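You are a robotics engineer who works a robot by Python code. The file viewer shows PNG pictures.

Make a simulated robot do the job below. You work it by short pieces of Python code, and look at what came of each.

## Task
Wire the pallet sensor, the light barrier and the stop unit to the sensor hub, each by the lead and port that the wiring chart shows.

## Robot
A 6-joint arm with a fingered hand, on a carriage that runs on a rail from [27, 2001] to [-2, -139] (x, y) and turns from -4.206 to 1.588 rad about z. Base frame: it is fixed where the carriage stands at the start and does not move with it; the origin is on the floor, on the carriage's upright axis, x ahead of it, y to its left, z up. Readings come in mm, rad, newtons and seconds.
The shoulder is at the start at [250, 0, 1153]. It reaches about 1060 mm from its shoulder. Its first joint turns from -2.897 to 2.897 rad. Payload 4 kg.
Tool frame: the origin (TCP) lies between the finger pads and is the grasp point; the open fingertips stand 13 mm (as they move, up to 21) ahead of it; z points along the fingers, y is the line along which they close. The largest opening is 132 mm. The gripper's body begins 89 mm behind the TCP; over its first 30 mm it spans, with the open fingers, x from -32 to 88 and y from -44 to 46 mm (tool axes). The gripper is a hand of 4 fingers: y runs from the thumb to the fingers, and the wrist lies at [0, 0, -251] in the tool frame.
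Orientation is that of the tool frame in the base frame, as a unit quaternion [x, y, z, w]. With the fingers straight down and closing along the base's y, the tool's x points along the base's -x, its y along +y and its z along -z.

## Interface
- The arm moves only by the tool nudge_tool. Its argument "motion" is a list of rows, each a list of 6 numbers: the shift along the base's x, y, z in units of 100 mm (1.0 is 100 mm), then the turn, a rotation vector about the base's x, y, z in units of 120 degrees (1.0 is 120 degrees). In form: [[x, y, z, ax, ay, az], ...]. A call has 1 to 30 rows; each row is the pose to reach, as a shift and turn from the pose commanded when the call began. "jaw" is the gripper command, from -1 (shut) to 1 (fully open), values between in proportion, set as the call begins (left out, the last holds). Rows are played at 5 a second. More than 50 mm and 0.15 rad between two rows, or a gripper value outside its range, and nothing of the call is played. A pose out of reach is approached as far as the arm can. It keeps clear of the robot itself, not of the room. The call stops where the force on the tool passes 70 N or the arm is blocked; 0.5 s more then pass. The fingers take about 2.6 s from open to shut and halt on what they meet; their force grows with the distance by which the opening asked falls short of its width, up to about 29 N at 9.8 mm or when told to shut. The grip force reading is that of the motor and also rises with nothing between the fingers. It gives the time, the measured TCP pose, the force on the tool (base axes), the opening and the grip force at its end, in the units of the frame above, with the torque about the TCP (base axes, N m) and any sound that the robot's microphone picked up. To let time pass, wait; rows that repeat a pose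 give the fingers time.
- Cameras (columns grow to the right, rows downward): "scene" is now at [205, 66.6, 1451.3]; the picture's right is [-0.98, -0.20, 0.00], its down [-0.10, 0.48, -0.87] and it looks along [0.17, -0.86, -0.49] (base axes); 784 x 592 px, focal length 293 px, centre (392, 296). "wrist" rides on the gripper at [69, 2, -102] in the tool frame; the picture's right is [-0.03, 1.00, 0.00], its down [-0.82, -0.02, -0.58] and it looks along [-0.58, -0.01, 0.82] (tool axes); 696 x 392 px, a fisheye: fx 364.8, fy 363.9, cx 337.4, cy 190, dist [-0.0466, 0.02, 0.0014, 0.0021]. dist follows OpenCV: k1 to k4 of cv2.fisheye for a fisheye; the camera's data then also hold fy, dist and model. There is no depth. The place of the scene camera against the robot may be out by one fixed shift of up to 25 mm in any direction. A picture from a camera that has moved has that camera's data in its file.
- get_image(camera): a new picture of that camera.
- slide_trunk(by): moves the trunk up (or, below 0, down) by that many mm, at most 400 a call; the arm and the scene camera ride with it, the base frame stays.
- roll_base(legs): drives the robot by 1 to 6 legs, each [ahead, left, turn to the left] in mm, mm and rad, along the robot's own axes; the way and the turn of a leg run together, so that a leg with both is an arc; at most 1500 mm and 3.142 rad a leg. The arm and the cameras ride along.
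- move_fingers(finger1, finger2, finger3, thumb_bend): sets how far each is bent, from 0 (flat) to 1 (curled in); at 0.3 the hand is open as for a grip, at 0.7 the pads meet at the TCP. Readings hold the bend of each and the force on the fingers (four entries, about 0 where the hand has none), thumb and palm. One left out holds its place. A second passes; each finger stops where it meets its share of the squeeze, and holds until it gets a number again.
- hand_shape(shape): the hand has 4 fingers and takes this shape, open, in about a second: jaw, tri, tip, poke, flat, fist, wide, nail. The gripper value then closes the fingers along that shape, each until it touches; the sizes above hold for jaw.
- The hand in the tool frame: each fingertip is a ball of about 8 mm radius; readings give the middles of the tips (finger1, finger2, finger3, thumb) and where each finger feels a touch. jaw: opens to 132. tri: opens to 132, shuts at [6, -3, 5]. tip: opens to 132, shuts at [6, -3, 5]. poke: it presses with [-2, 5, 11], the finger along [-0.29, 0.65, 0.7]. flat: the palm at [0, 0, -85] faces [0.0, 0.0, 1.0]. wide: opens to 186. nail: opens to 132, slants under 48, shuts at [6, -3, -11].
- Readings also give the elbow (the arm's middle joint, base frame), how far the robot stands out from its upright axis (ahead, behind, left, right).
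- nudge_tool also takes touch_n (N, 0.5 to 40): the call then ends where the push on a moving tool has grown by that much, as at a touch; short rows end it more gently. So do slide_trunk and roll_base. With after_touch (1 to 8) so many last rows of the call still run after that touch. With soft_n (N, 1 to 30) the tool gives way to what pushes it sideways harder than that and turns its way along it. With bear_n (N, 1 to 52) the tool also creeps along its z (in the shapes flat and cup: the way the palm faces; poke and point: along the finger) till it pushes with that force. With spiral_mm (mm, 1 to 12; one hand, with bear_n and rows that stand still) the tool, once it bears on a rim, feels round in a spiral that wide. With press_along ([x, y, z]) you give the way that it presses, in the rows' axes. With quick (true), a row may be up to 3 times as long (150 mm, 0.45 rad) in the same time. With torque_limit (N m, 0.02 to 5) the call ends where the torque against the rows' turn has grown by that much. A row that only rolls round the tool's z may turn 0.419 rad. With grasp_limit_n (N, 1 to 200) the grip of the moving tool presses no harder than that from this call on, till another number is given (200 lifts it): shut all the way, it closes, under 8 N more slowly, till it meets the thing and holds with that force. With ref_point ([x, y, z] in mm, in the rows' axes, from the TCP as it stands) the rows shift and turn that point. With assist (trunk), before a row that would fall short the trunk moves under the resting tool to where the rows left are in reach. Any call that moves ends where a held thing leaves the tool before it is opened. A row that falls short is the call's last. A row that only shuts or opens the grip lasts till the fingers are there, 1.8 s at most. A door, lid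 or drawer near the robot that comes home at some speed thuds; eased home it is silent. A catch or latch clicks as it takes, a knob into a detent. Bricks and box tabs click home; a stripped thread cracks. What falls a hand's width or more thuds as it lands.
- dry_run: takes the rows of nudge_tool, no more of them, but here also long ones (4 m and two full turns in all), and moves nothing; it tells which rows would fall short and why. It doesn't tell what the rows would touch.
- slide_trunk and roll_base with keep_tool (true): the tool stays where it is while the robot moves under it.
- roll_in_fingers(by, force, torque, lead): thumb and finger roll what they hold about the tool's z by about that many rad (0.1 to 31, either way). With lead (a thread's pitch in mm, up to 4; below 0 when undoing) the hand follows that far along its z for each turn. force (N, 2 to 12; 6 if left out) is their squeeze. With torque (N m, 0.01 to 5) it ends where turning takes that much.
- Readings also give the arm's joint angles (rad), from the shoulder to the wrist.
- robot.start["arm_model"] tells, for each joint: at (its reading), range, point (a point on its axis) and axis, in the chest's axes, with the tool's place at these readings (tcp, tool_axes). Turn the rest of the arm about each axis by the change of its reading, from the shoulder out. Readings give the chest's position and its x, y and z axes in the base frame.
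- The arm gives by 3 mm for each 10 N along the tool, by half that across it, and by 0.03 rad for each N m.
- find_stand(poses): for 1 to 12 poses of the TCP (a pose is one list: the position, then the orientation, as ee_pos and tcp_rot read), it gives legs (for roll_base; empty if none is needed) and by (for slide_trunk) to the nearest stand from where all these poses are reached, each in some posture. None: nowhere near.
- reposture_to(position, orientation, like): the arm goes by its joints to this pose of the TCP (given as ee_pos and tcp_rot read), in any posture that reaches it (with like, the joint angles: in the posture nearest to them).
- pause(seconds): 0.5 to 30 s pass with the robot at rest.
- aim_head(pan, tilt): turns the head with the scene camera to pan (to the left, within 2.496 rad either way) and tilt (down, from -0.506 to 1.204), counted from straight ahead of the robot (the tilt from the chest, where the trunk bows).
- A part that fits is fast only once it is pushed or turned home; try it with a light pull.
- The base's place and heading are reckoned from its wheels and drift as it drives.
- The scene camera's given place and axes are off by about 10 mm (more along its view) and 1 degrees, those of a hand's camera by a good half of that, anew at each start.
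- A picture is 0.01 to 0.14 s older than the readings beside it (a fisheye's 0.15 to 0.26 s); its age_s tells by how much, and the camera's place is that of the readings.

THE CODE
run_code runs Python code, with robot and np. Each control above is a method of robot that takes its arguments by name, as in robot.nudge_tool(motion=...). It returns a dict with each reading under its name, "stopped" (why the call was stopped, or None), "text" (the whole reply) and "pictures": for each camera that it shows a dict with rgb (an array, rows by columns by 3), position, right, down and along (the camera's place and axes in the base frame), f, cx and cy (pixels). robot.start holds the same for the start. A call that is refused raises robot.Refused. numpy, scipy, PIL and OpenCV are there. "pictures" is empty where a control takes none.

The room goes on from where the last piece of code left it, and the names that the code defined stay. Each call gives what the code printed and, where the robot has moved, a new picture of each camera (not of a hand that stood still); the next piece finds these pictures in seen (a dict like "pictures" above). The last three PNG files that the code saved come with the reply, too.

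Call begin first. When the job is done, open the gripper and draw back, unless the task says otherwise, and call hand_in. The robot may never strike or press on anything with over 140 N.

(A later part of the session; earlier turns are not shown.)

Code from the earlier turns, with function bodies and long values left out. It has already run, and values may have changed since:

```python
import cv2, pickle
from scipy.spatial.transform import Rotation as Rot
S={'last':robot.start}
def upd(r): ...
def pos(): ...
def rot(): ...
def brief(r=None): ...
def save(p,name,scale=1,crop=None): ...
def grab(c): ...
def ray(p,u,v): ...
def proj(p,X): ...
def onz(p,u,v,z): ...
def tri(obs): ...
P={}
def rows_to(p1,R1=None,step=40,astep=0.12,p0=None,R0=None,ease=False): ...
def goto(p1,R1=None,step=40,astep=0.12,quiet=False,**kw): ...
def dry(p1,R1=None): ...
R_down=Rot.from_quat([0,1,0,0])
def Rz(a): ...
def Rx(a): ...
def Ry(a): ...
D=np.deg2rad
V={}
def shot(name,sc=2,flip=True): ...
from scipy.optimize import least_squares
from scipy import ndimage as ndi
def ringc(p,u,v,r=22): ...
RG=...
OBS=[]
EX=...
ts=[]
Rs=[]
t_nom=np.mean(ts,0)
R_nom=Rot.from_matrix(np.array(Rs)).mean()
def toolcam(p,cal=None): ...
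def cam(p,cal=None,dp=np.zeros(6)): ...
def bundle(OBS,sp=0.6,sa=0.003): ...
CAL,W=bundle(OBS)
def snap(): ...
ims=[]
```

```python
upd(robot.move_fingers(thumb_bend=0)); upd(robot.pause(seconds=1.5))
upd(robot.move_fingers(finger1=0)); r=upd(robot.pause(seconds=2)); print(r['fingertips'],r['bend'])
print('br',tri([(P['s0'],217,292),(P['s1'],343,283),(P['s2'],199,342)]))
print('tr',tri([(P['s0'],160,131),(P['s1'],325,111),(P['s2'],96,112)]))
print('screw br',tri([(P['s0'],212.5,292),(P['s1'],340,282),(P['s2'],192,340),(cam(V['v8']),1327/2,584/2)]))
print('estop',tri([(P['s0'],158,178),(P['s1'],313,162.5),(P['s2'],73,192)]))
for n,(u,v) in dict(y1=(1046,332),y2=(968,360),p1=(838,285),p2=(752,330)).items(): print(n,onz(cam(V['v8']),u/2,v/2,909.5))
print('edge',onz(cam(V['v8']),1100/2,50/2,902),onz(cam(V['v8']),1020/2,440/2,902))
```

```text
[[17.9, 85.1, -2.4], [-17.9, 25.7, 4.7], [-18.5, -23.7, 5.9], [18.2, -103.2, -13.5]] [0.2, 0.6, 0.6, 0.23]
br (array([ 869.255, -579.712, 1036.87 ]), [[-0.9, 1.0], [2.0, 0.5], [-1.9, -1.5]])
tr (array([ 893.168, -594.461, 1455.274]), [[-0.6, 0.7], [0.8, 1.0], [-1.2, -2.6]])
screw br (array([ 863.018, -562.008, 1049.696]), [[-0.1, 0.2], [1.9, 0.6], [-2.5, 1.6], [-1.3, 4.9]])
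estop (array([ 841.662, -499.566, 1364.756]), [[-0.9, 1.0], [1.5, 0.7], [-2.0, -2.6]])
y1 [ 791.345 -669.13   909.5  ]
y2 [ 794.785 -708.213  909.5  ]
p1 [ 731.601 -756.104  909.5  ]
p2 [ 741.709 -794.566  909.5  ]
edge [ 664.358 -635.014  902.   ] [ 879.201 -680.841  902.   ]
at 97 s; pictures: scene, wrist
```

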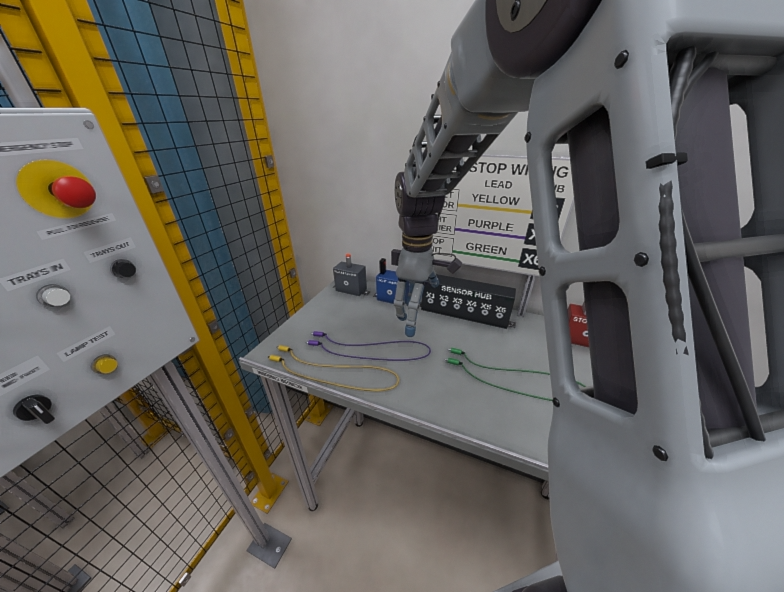

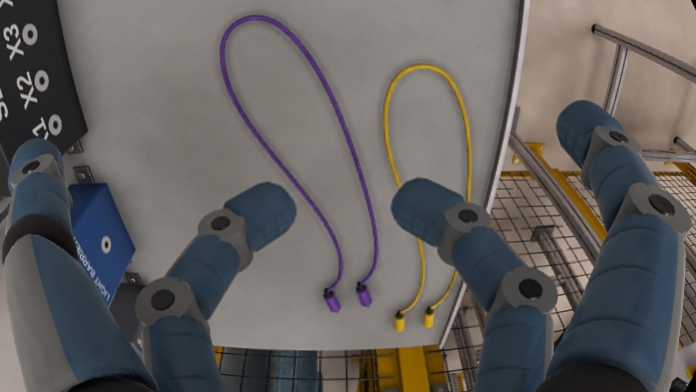

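```python
def fingers(n=3,**kw):
    for i in range(n): r=upd(robot.move_fingers(**kw))
    print('tips',r['fingertips'],r['bend'],r['finger forces'],r['grasp_force']); return r
fingers(finger1=0,thumb_bend=0,finger2=0.5,finger3=0.5)
Rv=Rz(D(-55))*Ry(D(-5))*R_down
print(dry([740,-720,1000],Rv))
goto([740,-720,1000],Rv); shot('v9')
R_pick=Ry(D(-20))*R_down
goto([745,-708,965],R_pick); shot('v10'); print(S['last']['joint angles'])
```

```text
tips [[18.2, 102.7, -12.1], [-18.2, 40.4, 4.6], [-18.0, -40.2, 5.6], [18.0, -97.9, -9.9]] [0.0, 0.5, 0.5, 0.28] [0.1, 0.0, 0.0, 0.1, 0.0, 0.0] 0.1
every row is in reach
fingertips at the last pose, as now bent (base frame): [[815.0, -646.0, 1011.0], [785.0, -712.0, 997.0], [719.0, -758.0, 996.0], [649.0, -762.0, 1009.0]]
{'stopped': None, 'clock': 101.8, 'ee_pos': [741.3, -719.3, 1000.9], 'tcp_rot': [0.46, 0.887, -0.02, 0.037], 'ft_force': [-0.1, 0.0, 0.3], 'wrist_torque': [-0.02, 0.0, 0.05], 'finger_gap': 186.7, 'grasp_force': 0.0}
{'stopped': None, 'clock': 104.5, 'ee_pos': [745.5, -709.9, 964.5], 'tcp_rot': [0.0, 0.985, -0.001, 0.174], 'ft_force': [-0.1, 0.5, 0.2], 'wrist_torque': [-0.02, -0.03, -0.02], 'finger_gap': 186.7, 'grasp_force': 0.0}
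[-0.262, 0.775, 0.0, 1.546, 0.387, 0.567, -2.506]
at 105 s; pictures: scene, wrist, v9.png, v10.png
```

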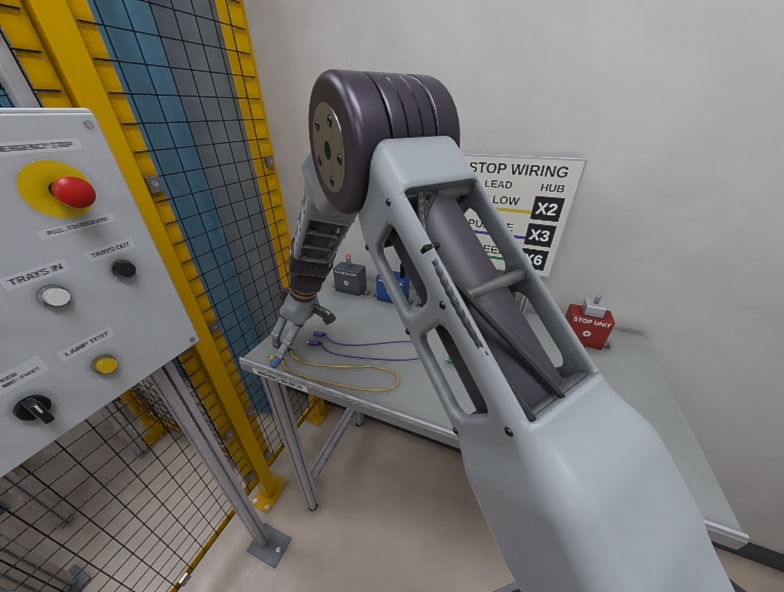

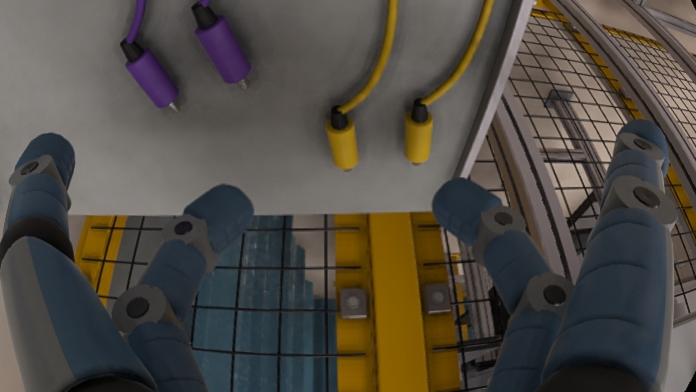

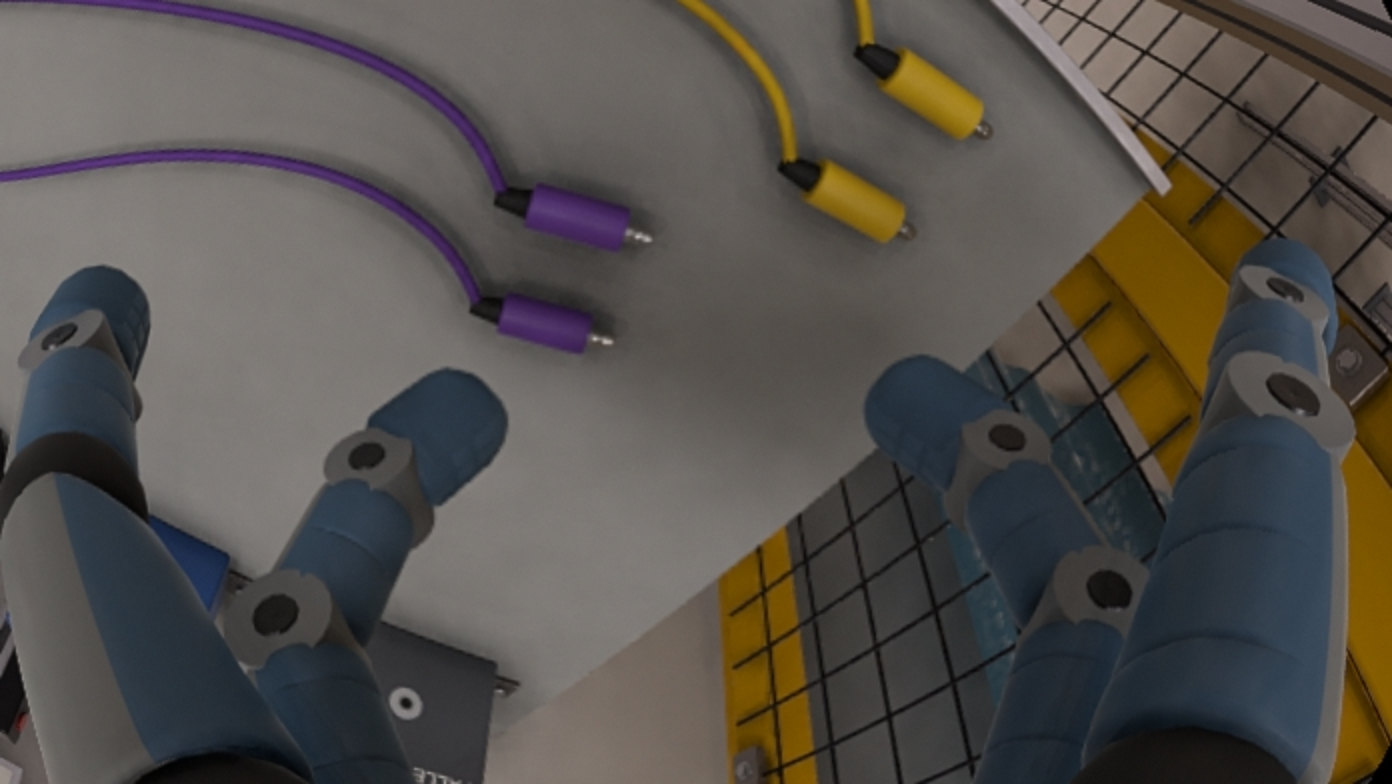

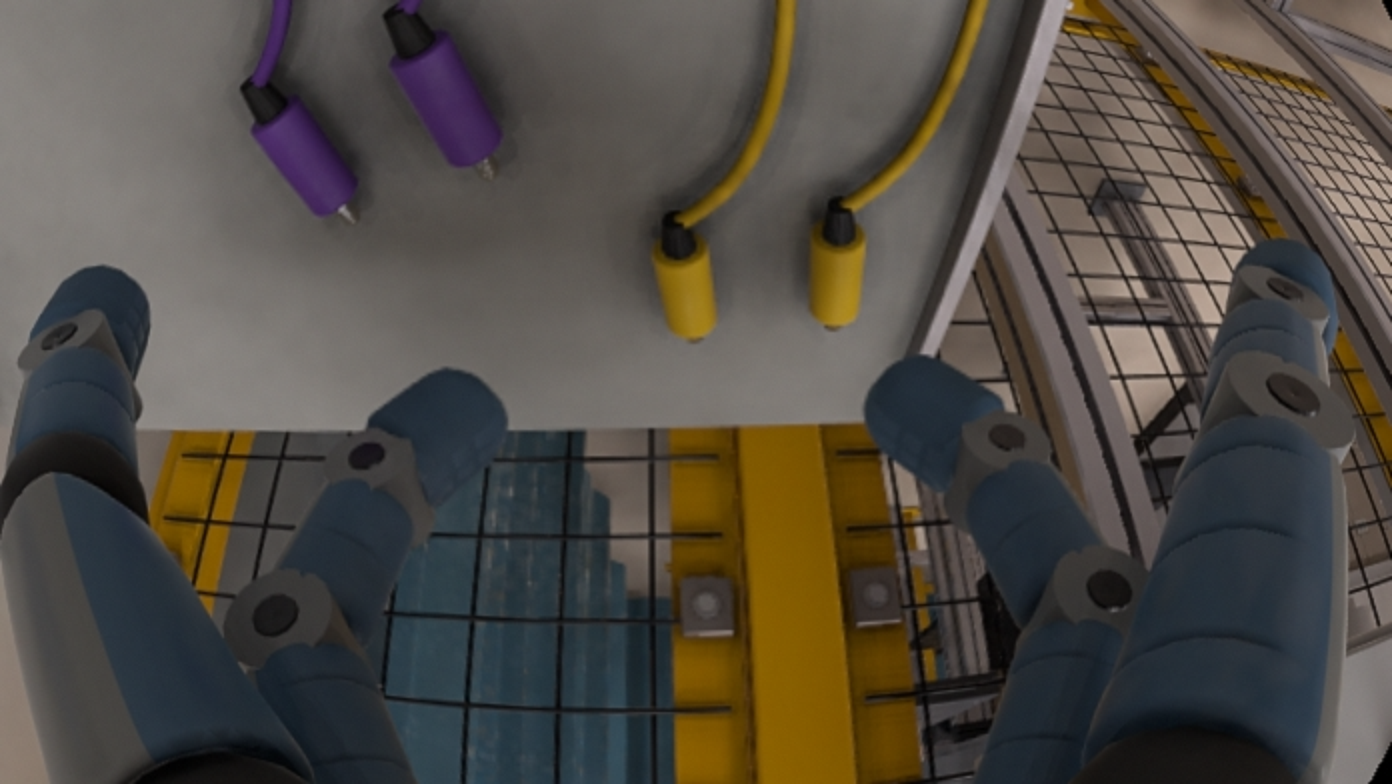

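```python
def chroma(rgb,col):
    f=rgb.astype(np.float32); R,G,B=f[...,0],f[...,1],f[...,2]
    c={'y':np.minimum(R,G*1.3)-B-12,'p':np.minimum(R*1.25,B)-G*1.05-4,'g':G-np.maximum(R,B)}[col]
    return c
def contour(p,col,u,v,r=60,frac=0.45,opn=0):
    sc=4; c=chroma(p['rgb'],col)
    x0,y0=max(0,int(u)-r),max(0,int(v)-r); c=c[y0:int(v)+r,x0:int(u)+r]
    c=cv2.resize(c,None,fx=sc,fy=sc,interpolation=cv2.INTER_CUBIC)
    cy,cx=int((v-y0+.5)*sc),int((u-x0+.5)*sc)
    hi=np.median(c[max(0,cy-12):cy+12,max(0,cx-12):cx+12]); b=c>hi*frac
    if opn: b=cv2.morphologyEx(b.astype(np.uint8),cv2.MORPH_OPEN,cv2.getStructuringElement(cv2.MORPH_ELLIPSE,(opn*sc+1,opn*sc+1)))>0
    L,n=ndi.label(b); b=(L==L[cy,cx]).astype(np.uint8)
    cs,_=cv2.findContours(b,cv2.RETR_EXTERNAL,cv2.CHAIN_APPROX_NONE)
    q=max(cs,key=len)[:,0,:].astype(float)[::3]
    return (q+.5)/sc-.5+[x0,y0]
def circ(c,a,r,n=40):
    e1=np.cross(a,[0.1,0.2,1.]);e1/=np.linalg.norm(e1);e2=np.cross(a,e1);t=np.linspace(0,2*np.pi,n,endpoint=False)
    return c+r*(np.outer(np.cos(t),e1)+np.outer(np.sin(t),e2))
def hull(p,c,a,r,L):
    q=proj(p,np.vstack([circ(c+a*L/2,a,r),circ(c-a*L/2,a,r)]))
    return q[cv2.convexHull(q.astype(np.float32),returnPoints=False)[:,0]]
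def sdist(H,q):
    A=H;B=np.roll(H,-1,0);d=B-A;l=np.linalg.norm(d,axis=1);ok=l>1e-6
    n=np.stack([d[ok,1],-d[ok,0]],1)/l[ok,None]
    if ((H.mean(0)-A[ok])*n).sum(1).mean()>0: n=-n
    return (q@n.T-(A[ok]*n).sum(1)).max(1)
def axis(yaw,pit=0): return np.array([np.cos(yaw)*np.cos(pit),np.sin(yaw)*np.cos(pit),np.sin(pit)])
def draw(p,c,a,r=7.5,L=30,im=None,sc=3,pts=None):
    if im is None: im=cv2.resize(p['rgb'],None,fx=sc,fy=sc,interpolation=cv2.INTER_CUBIC)
    f=lambda q:np.round((np.asarray(q)+.5)*sc-.5).astype(np.int32)
    cv2.polylines(im,[f(hull(p,c,a,r,L))],True,(255,0,0),1)
    for s in (L/2+10,-L/2-9): cv2.circle(im,tuple(int(x) for x in f(proj(p,c+a*s))),2,(0,255,255),-1)
    if pts is not None:
        for q in f(pts): im[np.clip(q[1],0,im.shape[0]-1),np.clip(q[0],0,im.shape[1]-1)]=(255,255,255)
    return im
def fitplug(views,col,c0,yaw0,r=None,L=None,z=None,opn=0):
    C=[cam(V[n]) for n in views]
    Q=[contour(p,col,*proj(p,c0),opn=opn) for p in C]
    def un(x): return np.array([x[0],x[1],x[2] if z is None else z]),axis(x[3]),x[4] if r is None else r,x[5] if L is None else L
    def res(x): return np.concatenate([sdist(hull(p,*un(x)),q) for p,q in zip(C,Q)])
    x=np.array([*c0,yaw0,7.5,30.])
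    for fs in (3,1,0.5): x=least_squares(res,x,loss='cauchy',f_scale=fs,diff_step=None,x_scale=[1,1,1,.05,1,1]).x
    c,a,rr,LL=un(x); print(col,c.round(1),'yaw',np.rad2deg(x[3]).round(1),'r',round(rr,2),'L',round(LL,1),'med',np.median(abs(res(x))).round(2))
    return c,x[3],rr,LL,C,Q
PL={}
ims=[None,None]
for k,(u,v) in dict(y1=(932,93),y2=(856,201),p1=(578,217),p2=(545,323)).items():
    c0=onz(cam(V['v9']),u/2,v/2,909.5)
    c,yaw,rr,LL,C,Q=fitplug(['v9','v10'],k[0],c0,0.1); PL[k]=(c,yaw)
    for i in range(2): ims[i]=draw(C[i],c,axis(yaw),rr,LL,ims[i],pts=Q[i])
save(np.vstack([ims[0][:600,600:1600],ims[1][:600,330:1330]]),'a.png')
```

```text
y [ 791.8 -668.5  909. ] yaw 5.8 r 6.56 L 25.5 med 0.19
y [ 796.3 -707.5  908.9] yaw 5.7 r 6.6 L 24.3 med 0.15
p [ 731.8 -755.8  910. ] yaw 14.0 r 6.49 L 27.6 med 0.15
p [ 741.2 -793.6  910.4] yaw 14.0 r 6.4 L 27.4 med 0.18
at 105 s; pictures: a.png
```

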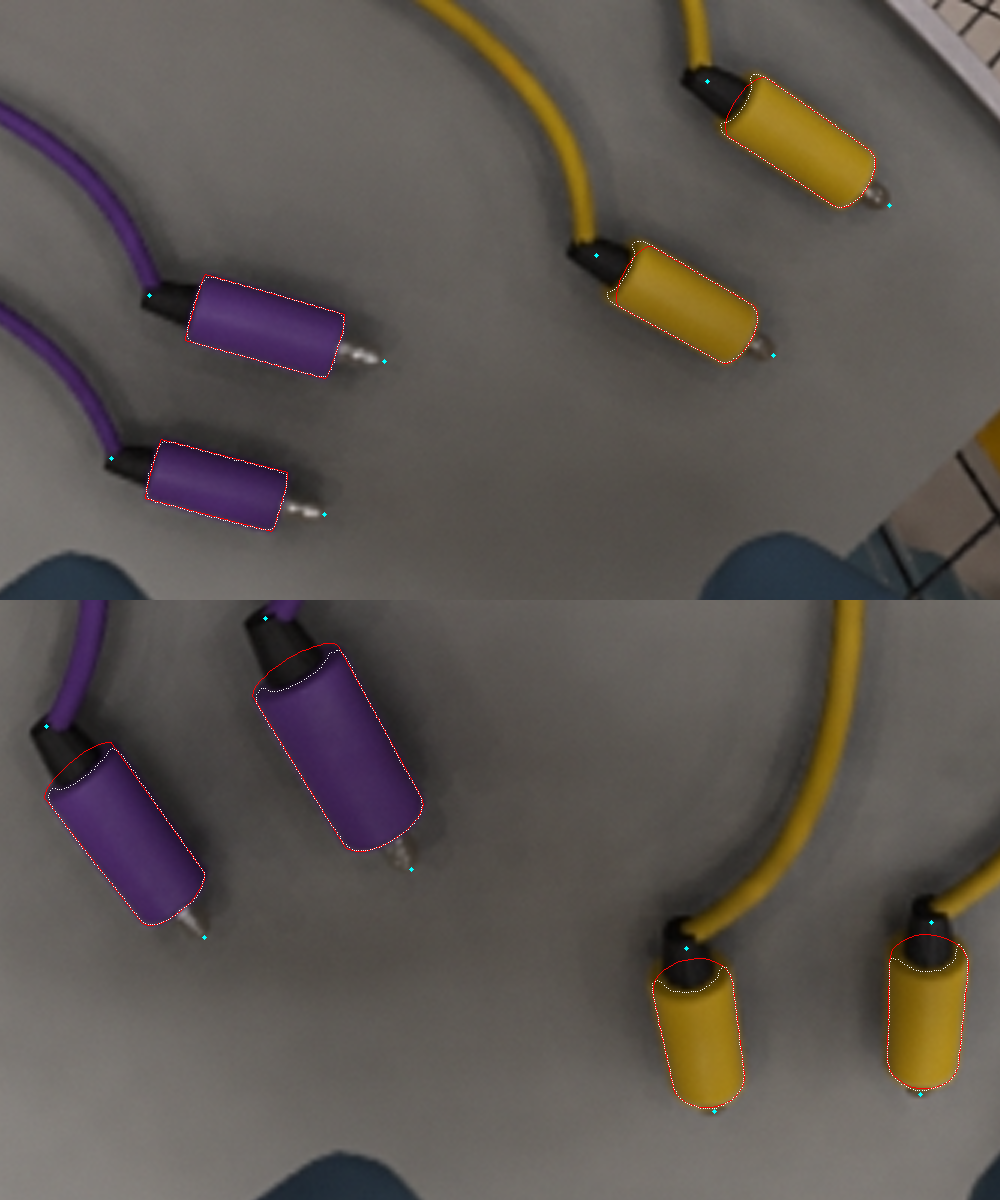

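```python
PIN=np.array([-18,0,5.])
def pgo(p,R=None,**kw):
    R=rot() if R is None else R
    return goto(np.asarray(p,float)-R.apply(PIN),R,**kw)
def ppos(): return pos()+rot().apply(PIN)
def Rp(yaw,th,roll=0): return Rz(yaw)*Rx(D(roll))*Ry(D(-th))*R_down
fingers(n=2,finger2=0.615,finger3=0.615)
c,yaw=np.array([794.5,-707.7,909.5]),D(5.7)
g=c-3*axis(yaw)
pgo(g+[0,0,22],Rp(yaw,15),step=15); p=shot('h1'); print(ppos())
C=cam(p); im=draw(C,c,axis(yaw),6.7,28)
for t in S['last']['fingertips']: 
    q=proj(toolcam(p),t); cv2.circle(im,(int(q[0]*3+1),int(q[1]*3+1)),4,(0,255,0),-1)
save(im,'h1.png',0.7)
```

```text
tips [[18.2, 102.7, -12.1], [-18.7, 23.5, 5.1], [-17.4, -22.2, 4.6], [17.7, -98.4, -10.0]] [0.0, 0.61, 0.61, 0.28] [0.0, 0.1, 0.0, 0.0, 0.0, 0.0] 0.2
{'stopped': None, 'clock': 107.8, 'ee_pos': [772.0, -709.3, 931.6], 'tcp_rot': [-0.047, 0.991, 0.009, 0.127], 'ft_force': [-0.4, -0.2, -0.2], 'wrist_torque': [0.02, -0.03, -0.02], 'finger_gap': 186.3, 'grasp_force': 0.1}
[ 790.499 -707.758  931.72 ]
at 108 s; pictures: scene, wrist, h1.png
```

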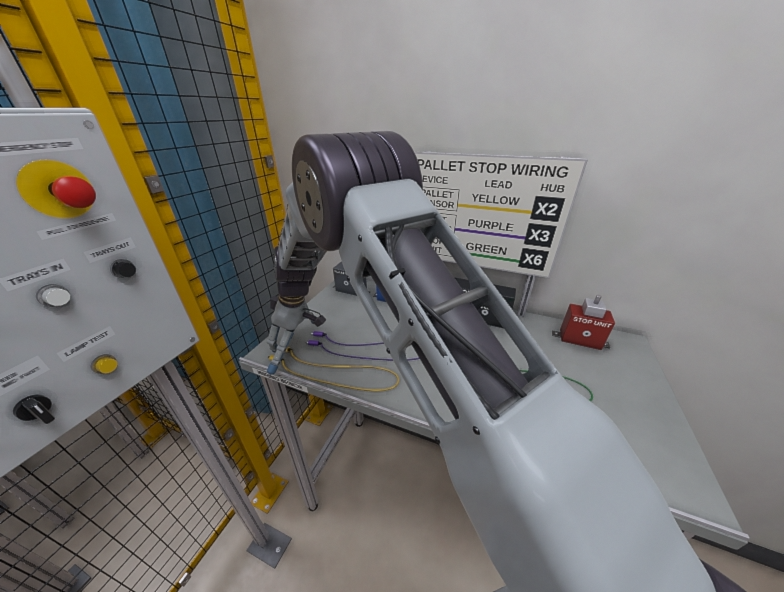

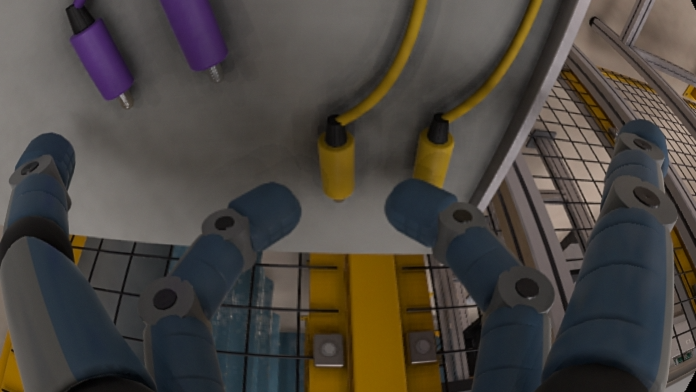

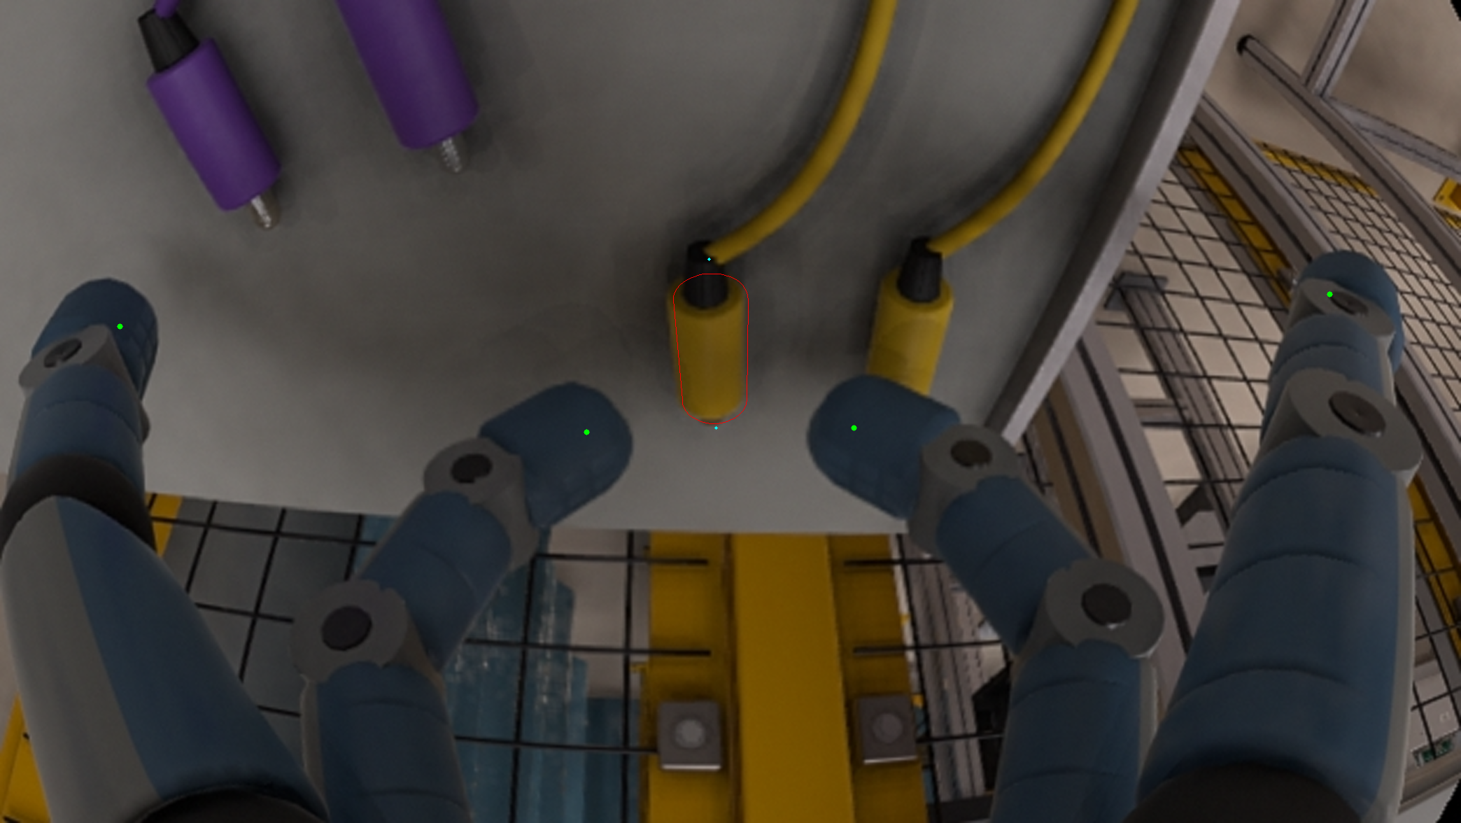

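```python
fingers(n=1,finger2=0.645,finger3=0.645)
pgo(g+[0,-0.8,10],Rp(yaw,15),step=8)
r=pgo(g+[0,-0.8,-3],Rp(yaw,15),step=1.5,touch_n=2.5); print(r['text']); print(ppos())
p=shot('h2'); print(S['last']['ft_force'],S['last']['finger forces'])
```

```text
tips [[18.2, 102.7, -12.1], [-17.6, 18.0, 4.7], [-18.3, -17.8, 5.3], [17.7, -98.4, -10.0]] [0.0, 0.64, 0.64, 0.28] [0.0, 0.1, 0.0, 0.0, 0.0, 0.0] 0.1
{'stopped': None, 'clock': 110.0, 'ee_pos': [773.8, -710.8, 919.3], 'tcp_rot': [-0.051, 0.99, 0.003, 0.13], 'ft_force': [-0.1, 0.0, 0.1], 'wrist_torque': [0.02, 0.01, 0.0], 'finger_gap': 186.3, 'grasp_force': 0.0}
{'stopped': "stopped in row 9: the force on the tool changed by as much as was asked; the commanded pose now lies on the row's line, as far along as the tool got", 'clock': 112.3, 'ee_pos': [772.5, -711.6, 910.8], 'tcp_rot': [-0.051, 0.99, 0.009, 0.13], 'ft_force': [-0.4, 0.7, 2.2], 'wrist_torque': [-0.01, -0.08, -0.03], 'finger_gap': 186.3, 'grasp_force': 0.8}
!! ['chest axes: [[0.6234, -0.7819, 0.0001], [0.7819, 0.6234, 0.0], [-0.0001, 0.0, 1.0]]', 'head pan, tilt: [-0.302, 0.55]', "stopped in row 9: the force on the tool changed by as much as was asked; the commanded pose now lies on the row's line, as far along as the tool got"]
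clock: 112.3
ee_pos: [772.5, -711.6, 910.8]
tcp_rot: [-0.051, 0.99, 0.009, 0.13]
ft_force: [-0.4, 0.7, 2.2]
wrist_torque: [-0.01, -0.08, -0.03]
finger_gap: 186.3
grasp_force: 0.8
shape: fingers
bend: [0.0, 0.64, 0.64, 0.28]
finger forces: [0.1, 1.1, 0.7, 0.0, 0.0, 0.0]
fingertips: [[18.2, 102.7, -12.1], [-17.5, 18.4, 5.9], [-18.3, -17.8, 5.3], [17.7, -98.4, -10.0]]
touch: [-, [-14.3, 16.2, 15.6], [-14.1, -16.6, 15.3], -]
joint angles: [-0.293, 0.935, 0.0, 1.358, 0.278, 0.67, -2.48]
elbow: [451.3, -542.5, 1369.0]
joints allow a turn about the tool's z of: [5.411, -0.524]
trunk travel left (down, up): [-468.0, 160.0]
robot x, y, heading: [-3.3, -140.6, -0.896]
stands out: [1015.0, 1917.0, 1605.0, 246.0]
chest position: [153.4, -336.4, 1152.3]
chest axes: [[0.6234, -0.7819, 0.0001], [0.7819, 0.6234, 0.0], [-0.0001, 0.0, 1.0]]
head pan, tilt: [-0.302, 0.55]
stopped in row 9: the force on the tool changed by as much as was asked; the commanded pose now lies on the row's line, as far along as the tool got
[ 791.081 -709.668  910.621]
[-0.1, 1.0, 0.8] [0.0, 0.0, 1.0, 0.1, 0.0, 0.0]
at 113 s; pictures: scene, wrist, h2.png
```

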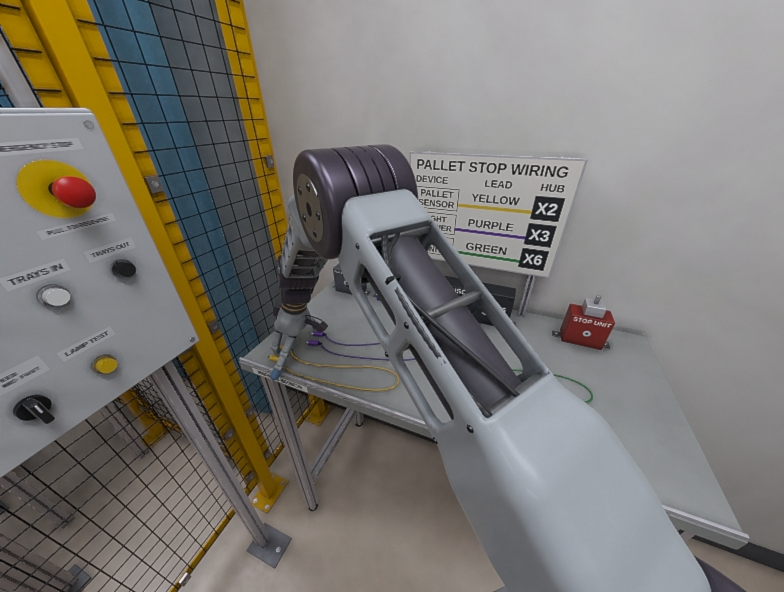

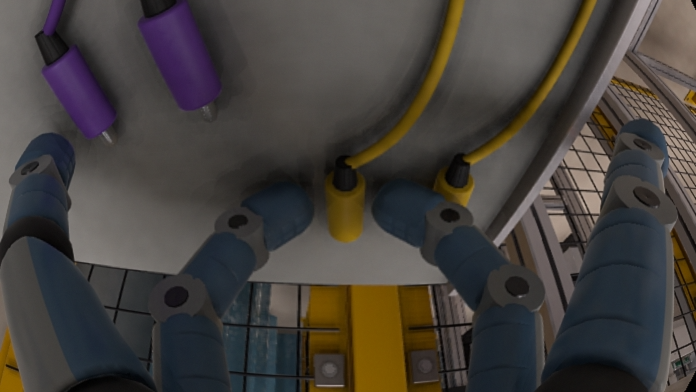

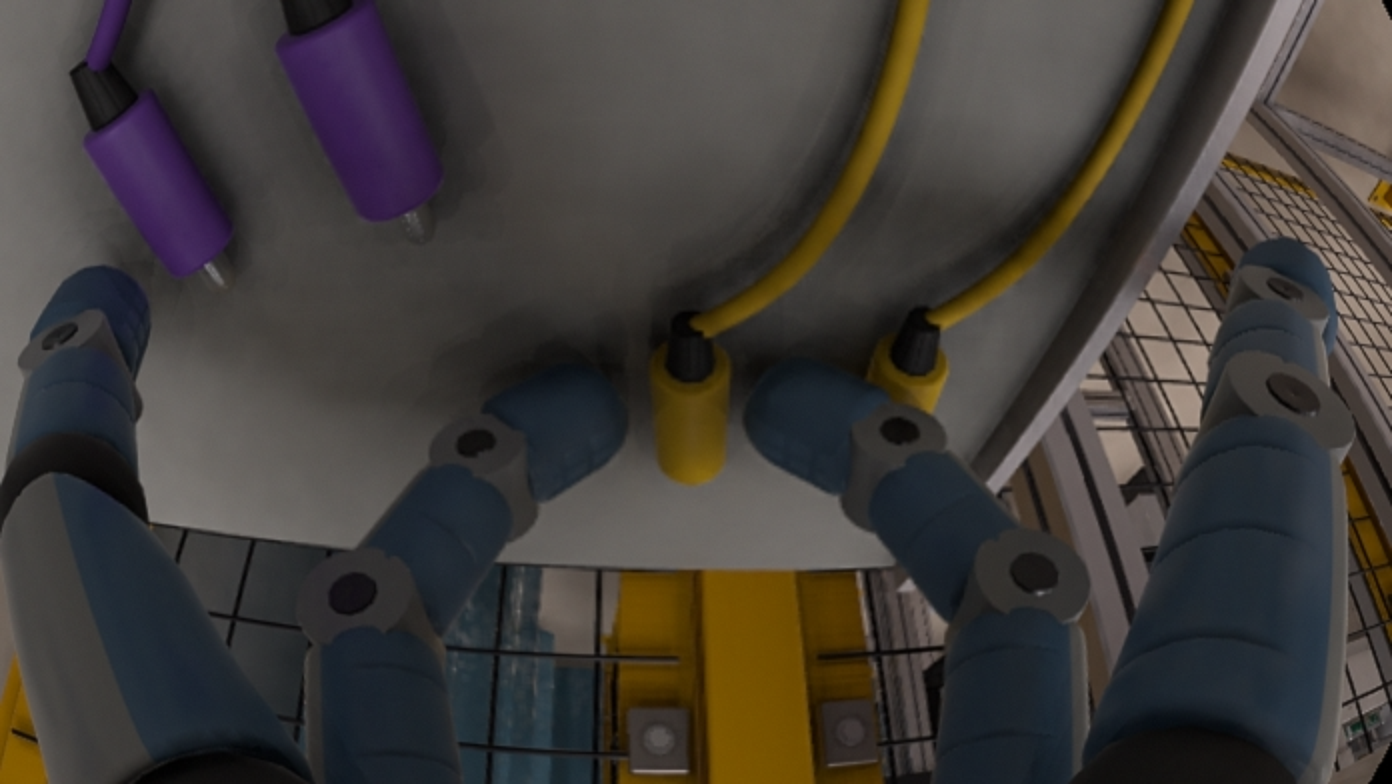

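```python
def fb(r=None):
    r=r or S['last']; print({k:r.get(k) for k in ['ee_pos','ft_force','wrist_torque','grasp_force','bend','finger forces','fingertips','touch']}, [l for l in r['text'].splitlines() if 'sound' in l or 'heard' in l or 'stopped' in l])
r=upd(robot.move_fingers(finger2=0.71,finger3=0.71)); fb()
p=shot('h3',sc=2); fb()
```

```text
{'ee_pos': [772.0, -710.7, 911.8], 'ft_force': [-0.2, 1.4, 3.9], 'wrist_torque': [-0.06, -0.11, 0.01], 'grasp_force': 8.8, 'bend': [0.0, 0.7, 0.65, 0.28], 'finger forces': [0.0, 6.4, 10.6, 0.1, 0.0, 0.1], 'fingertips': [[18.2, 102.7, -12.1], [-17.9, 9.1, 5.9], [-18.2, -15.7, 7.1], [17.7, -98.4, -10.0]], 'touch': [None, [-18.2, 2.2, 8.2], [-15.9, -12.0, 11.1], None]} []
{'ee_pos': [772.1, -710.7, 911.9], 'ft_force': [-0.9, 1.6, 4.6], 'wrist_torque': [-0.08, -0.05, 0.03], 'grasp_force': 9.4, 'bend': [0.0, 0.7, 0.65, 0.28], 'finger forces': [0.1, 6.3, 11.3, 0.0, 0.1, 0.0], 'fingertips': [[18.2, 102.7, -12.1], [-18.3, 7.0, 5.4], [-17.5, -16.4, 7.3], [17.7, -98.4, -10.0]], 'touch': [None, [-17.2, 1.9, 7.3], [-16.0, -12.3, 11.5], None]} []
at 114 s; pictures: scene, wrist, h3.png
```

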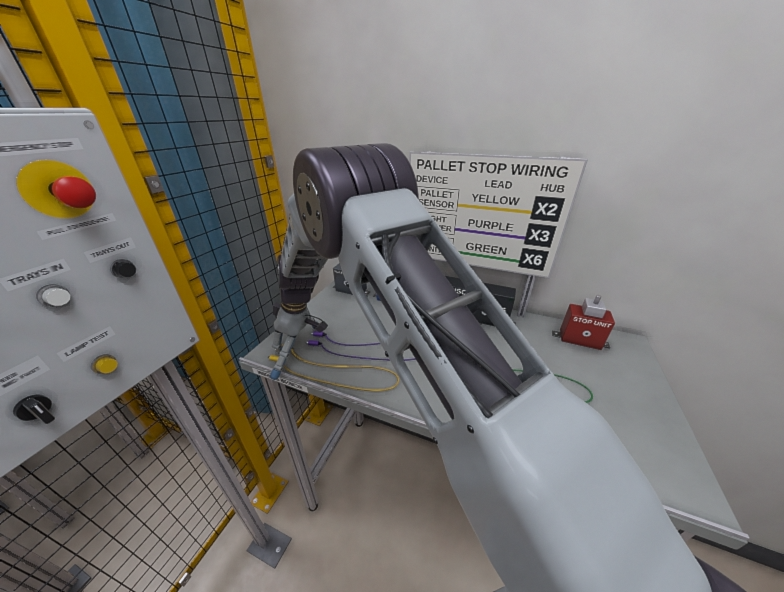

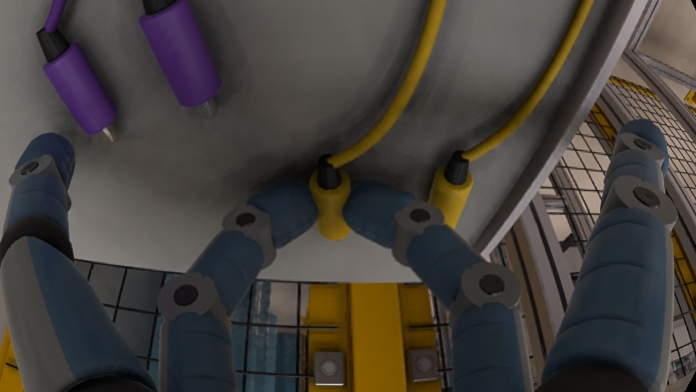

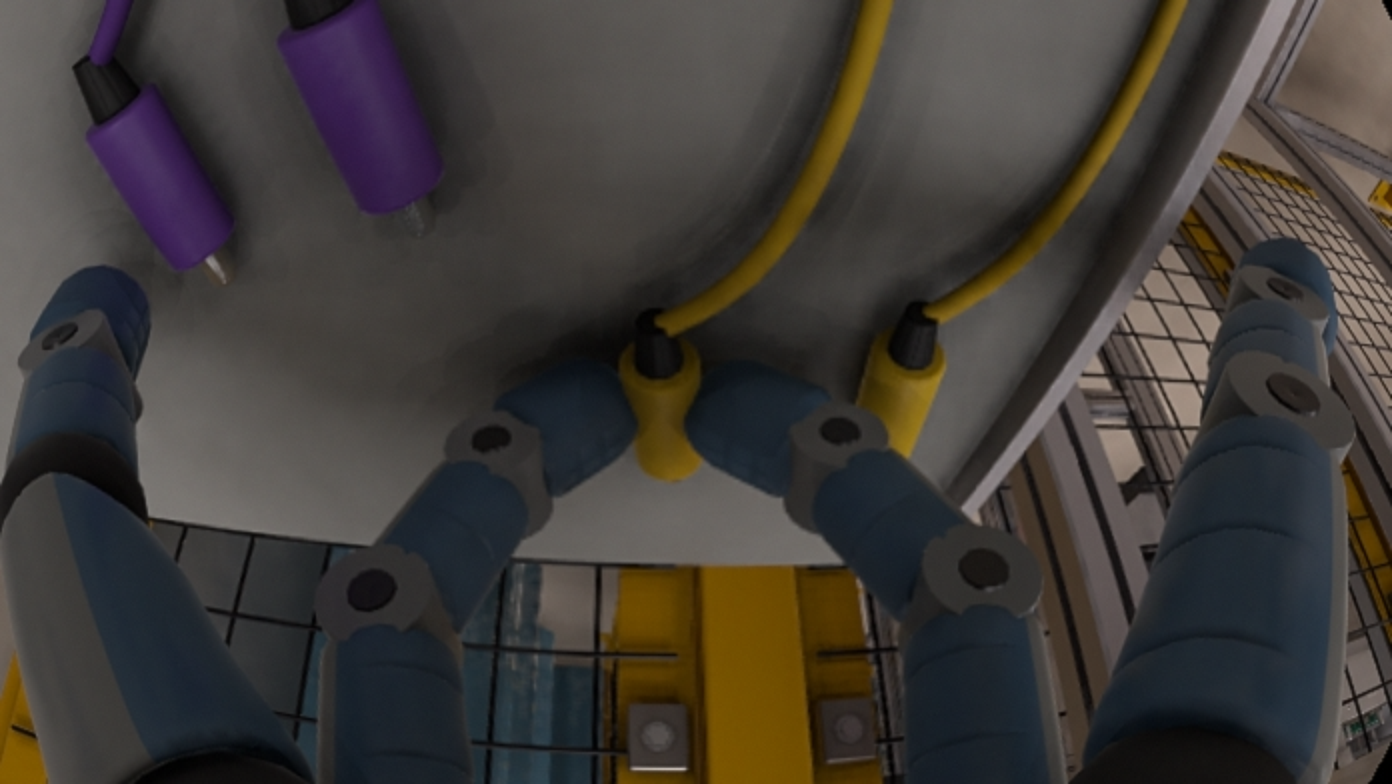

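```python
goto(pos()+[0,0,12],step=2); fb()
p=shot('h4',sc=2); fb()
```

```text
{'stopped': 'stopped in row 6: the held thing left the tool; the commanded pose is now the measured one', 'clock': 115.9, 'ee_pos': [773.0, -710.2, 920.7], 'tcp_rot': [-0.051, 0.99, 0.009, 0.13], 'ft_force': [0.0, -0.5, 2.1], 'wrist_torque': [-0.02, -0.04, -0.01], 'finger_gap': 186.3, 'grasp_force': 1.2}
!! ['chest axes: [[0.6234, -0.7819, 0.0001], [0.7819, 0.6234, 0.0], [0.0, 0.0, 1.0]]', 'head pan, tilt: [-0.302, 0.55]', 'stopped in row 6: the held thing left the tool; the commanded pose is now the measured one']
{'ee_pos': [773.0, -710.2, 920.7], 'ft_force': [0.0, -0.5, 2.1], 'wrist_torque': [-0.02, -0.04, -0.01], 'grasp_force': 1.2, 'bend': [0.0, 0.7, 0.7, 0.28], 'finger forces': [0.0, 1.2, 1.3, 0.1, 0.0, 0.0], 'fingertips': [[18.2, 102.7, -12.1], [-18.3, 7.0, 5.4], [-17.5, -7.6, 6.8], [17.7, -98.4, -10.0]], 'touch': [None, [-14.2, 5.0, 13.5], [-14.7, -5.9, 13.2], None]} ['stopped in row 6: the held thing left the tool; the commanded pose is now the measured one']
{'ee_pos': [773.0, -709.9, 920.6], 'ft_force': [0.2, 0.4, 2.2], 'wrist_torque': [0.04, -0.05, 0.03], 'grasp_force': 3.1, 'bend': [0.0, 0.71, 0.69, 0.28], 'finger forces': [0.1, 3.9, 2.3, 0.0, 0.0, 0.0], 'fingertips': [[18.2, 102.7, -12.1], [-18.0, 6.4, 3.9], [-18.5, -9.2, 5.7], [17.7, -98.4, -10.0]], 'touch': [None, [-13.8, 3.7, 12.8], [-14.9, -7.1, 12.8], None]} []
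at 116 s; pictures: scene, wrist, h4.png
```

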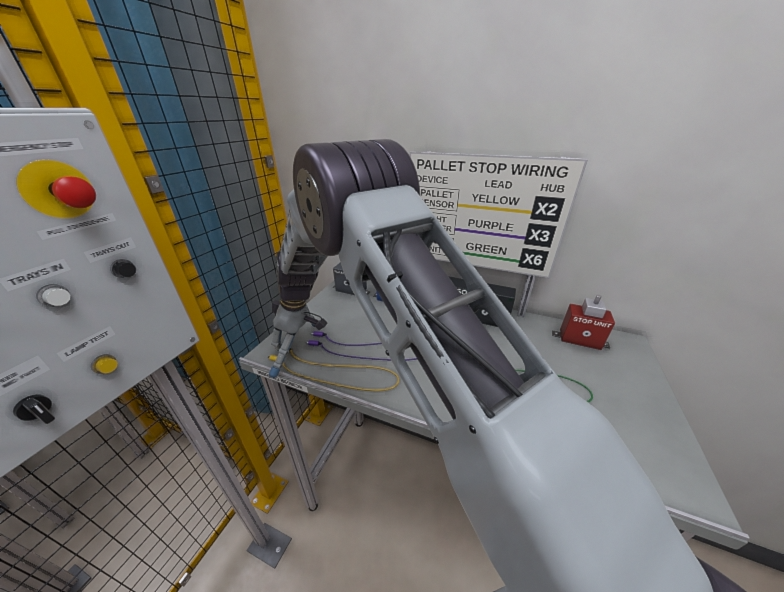

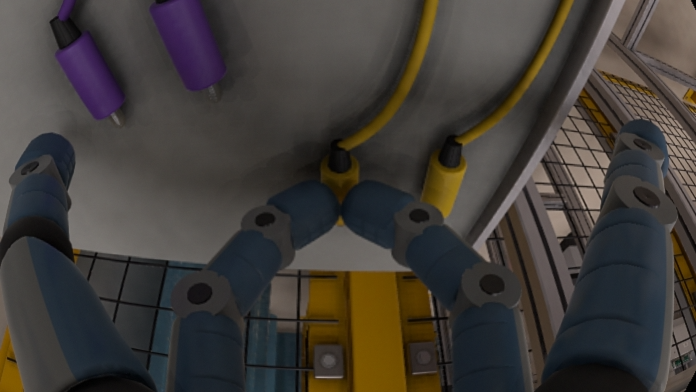

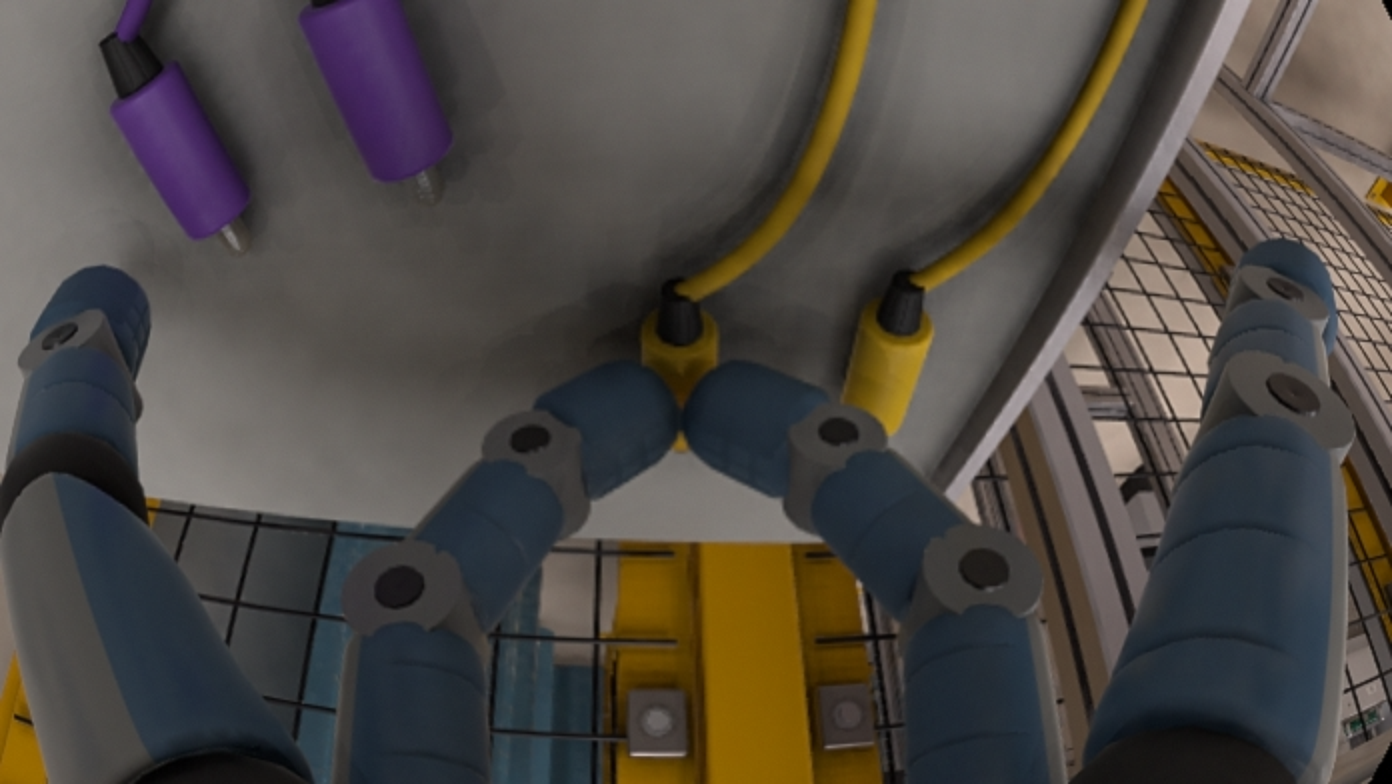

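```python
fingers(n=1,finger2=0.66,finger3=0.66)
goto(pos()+[0,0,45],step=10)
goto([745,-709,985],Rp(yaw,0))
upd(robot.hand_shape(shape='nail'))
r=upd(robot.nudge_tool(motion=[[0]*6]*12,jaw=-0.68)); print(r['finger_gap'],r['fingertips'])
p=shot('h5')
```

```text
tips [[18.2, 102.7, -12.1], [-18.3, 14.4, 5.2], [-17.9, -14.5, 4.8], [17.7, -98.4, -10.0]] [0.0, 0.66, 0.66, 0.28] [0.0, 0.0, 0.1, 0.0, 0.0, 0.0] 0.1
{'stopped': None, 'clock': 119.5, 'ee_pos': [774.3, -710.9, 964.8], 'tcp_rot': [-0.051, 0.99, 0.009, 0.13], 'ft_force': [0.0, 0.0, -0.3], 'wrist_torque': [-0.01, 0.01, -0.01], 'finger_gap': 186.3, 'grasp_force': 0.1}
{'stopped': None, 'clock': 120.6, 'ee_pos': [742.4, -708.7, 983.1], 'tcp_rot': [-0.049, 0.999, -0.002, -0.001], 'ft_force': [-0.3, -0.4, -0.5], 'wrist_torque': [0.0, -0.05, 0.01], 'finger_gap': 186.3, 'grasp_force': 0.1}
20.8 [[18.4, 17.8, -10.3], [-18.2, 18.5, -10.4], [-17.8, -17.6, -11.5], [17.9, -19.1, -10.8]]
at 127 s; pictures: scene, wrist, h5.png
```

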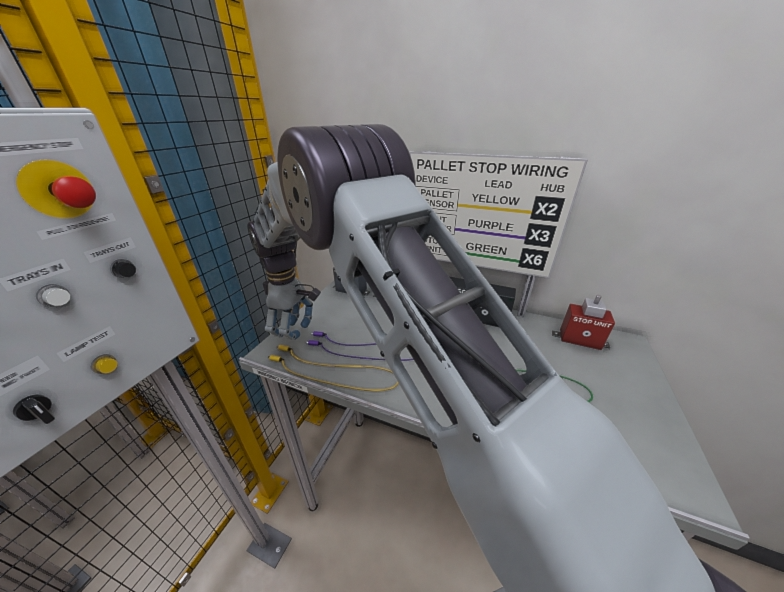

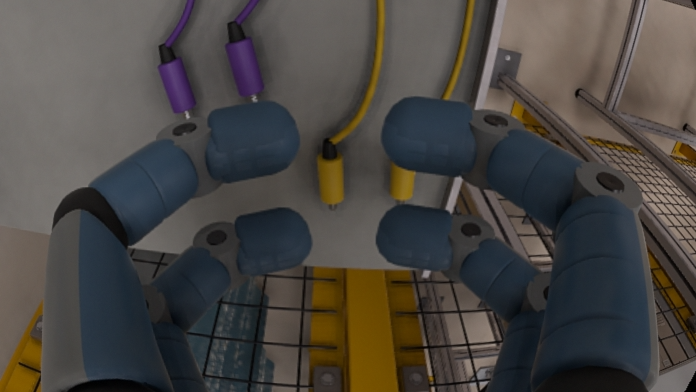

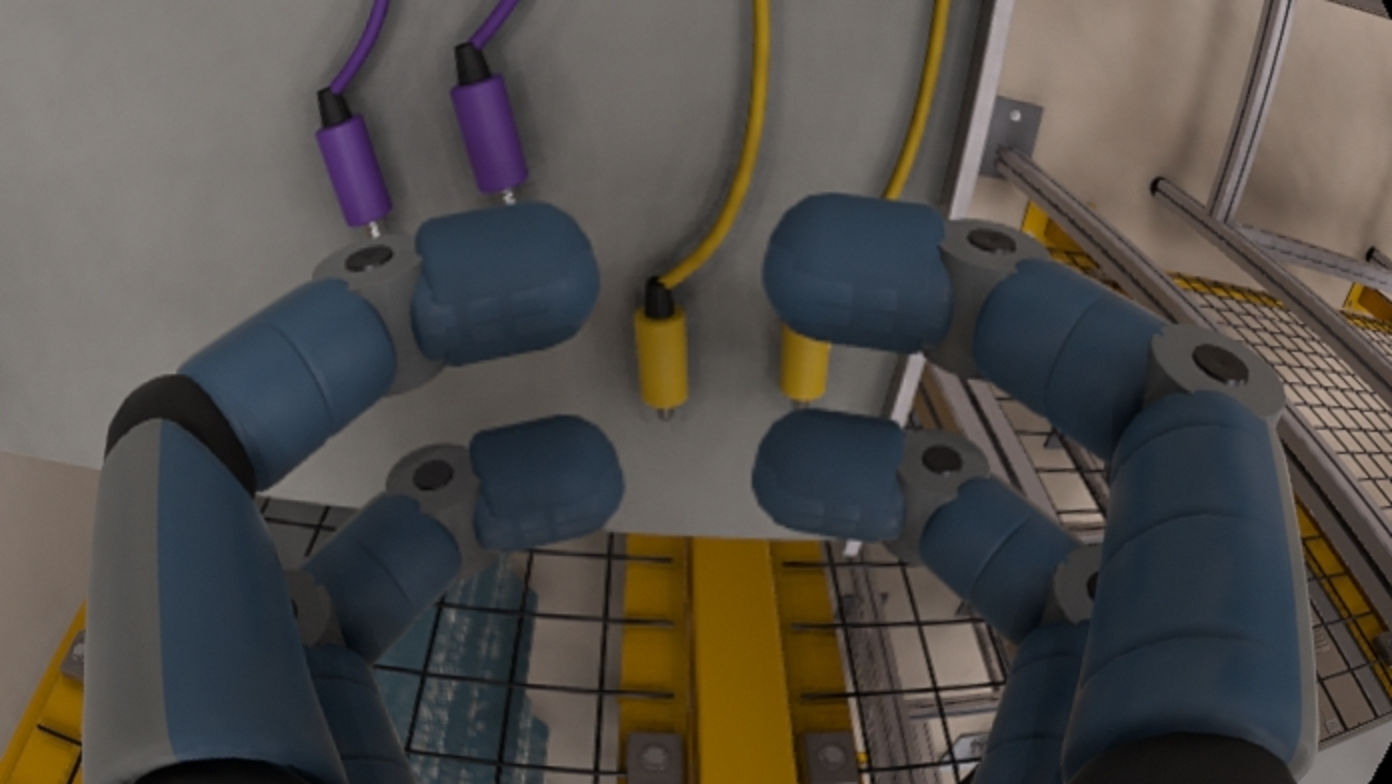

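```python
T=toolcam(V['h5'])
def onx(p,u,v,x):
    d=ray(p,u,v); return p['position']+d*(x-p['position'][0])/d[0]
for n,(u,v,x) in dict(farR_dip=(942,459,-8),farL_dip=(432,475,-8),nearR_dip=(992,239,28),nearL_dip=(369,259,28),nearR_pip=(1220,364,29)).items(): print('nail',n,onx(T,u/2,v/2,x))
for n,(u,v,x) in dict(farR_dip=(899,431,-8),farL_dip=(476,443,-8),farR_pip=(1034,573,-7)).items(): print('jaw',n,onx(T,u/2,v/2,x))
for k,(u,v) in dict(y1=(805,360),y2=(662,355)).items(): print(k,onz(cam(V['h5']),u/2,v/2,908))
```

```text
nail farR_dip [ -8.     37.903 -22.255]
nail farL_dip [ -8.    -36.972 -22.318]
nail nearR_dip [ 28.     37.373 -23.831]
nail nearL_dip [ 28.    -36.398 -24.115]
nail nearR_pip [ 29.     52.125 -52.272]
jaw farR_dip [ -8.     32.857 -15.348]
jaw farL_dip [ -8.    -31.551 -15.095]
jaw farR_pip [ -7.     43.854 -46.098]
y1 [ 794.346 -667.714  908.   ]
y2 [ 795.439 -708.931  908.   ]
at 127 s; pictures: none, as the robot has not moved
```

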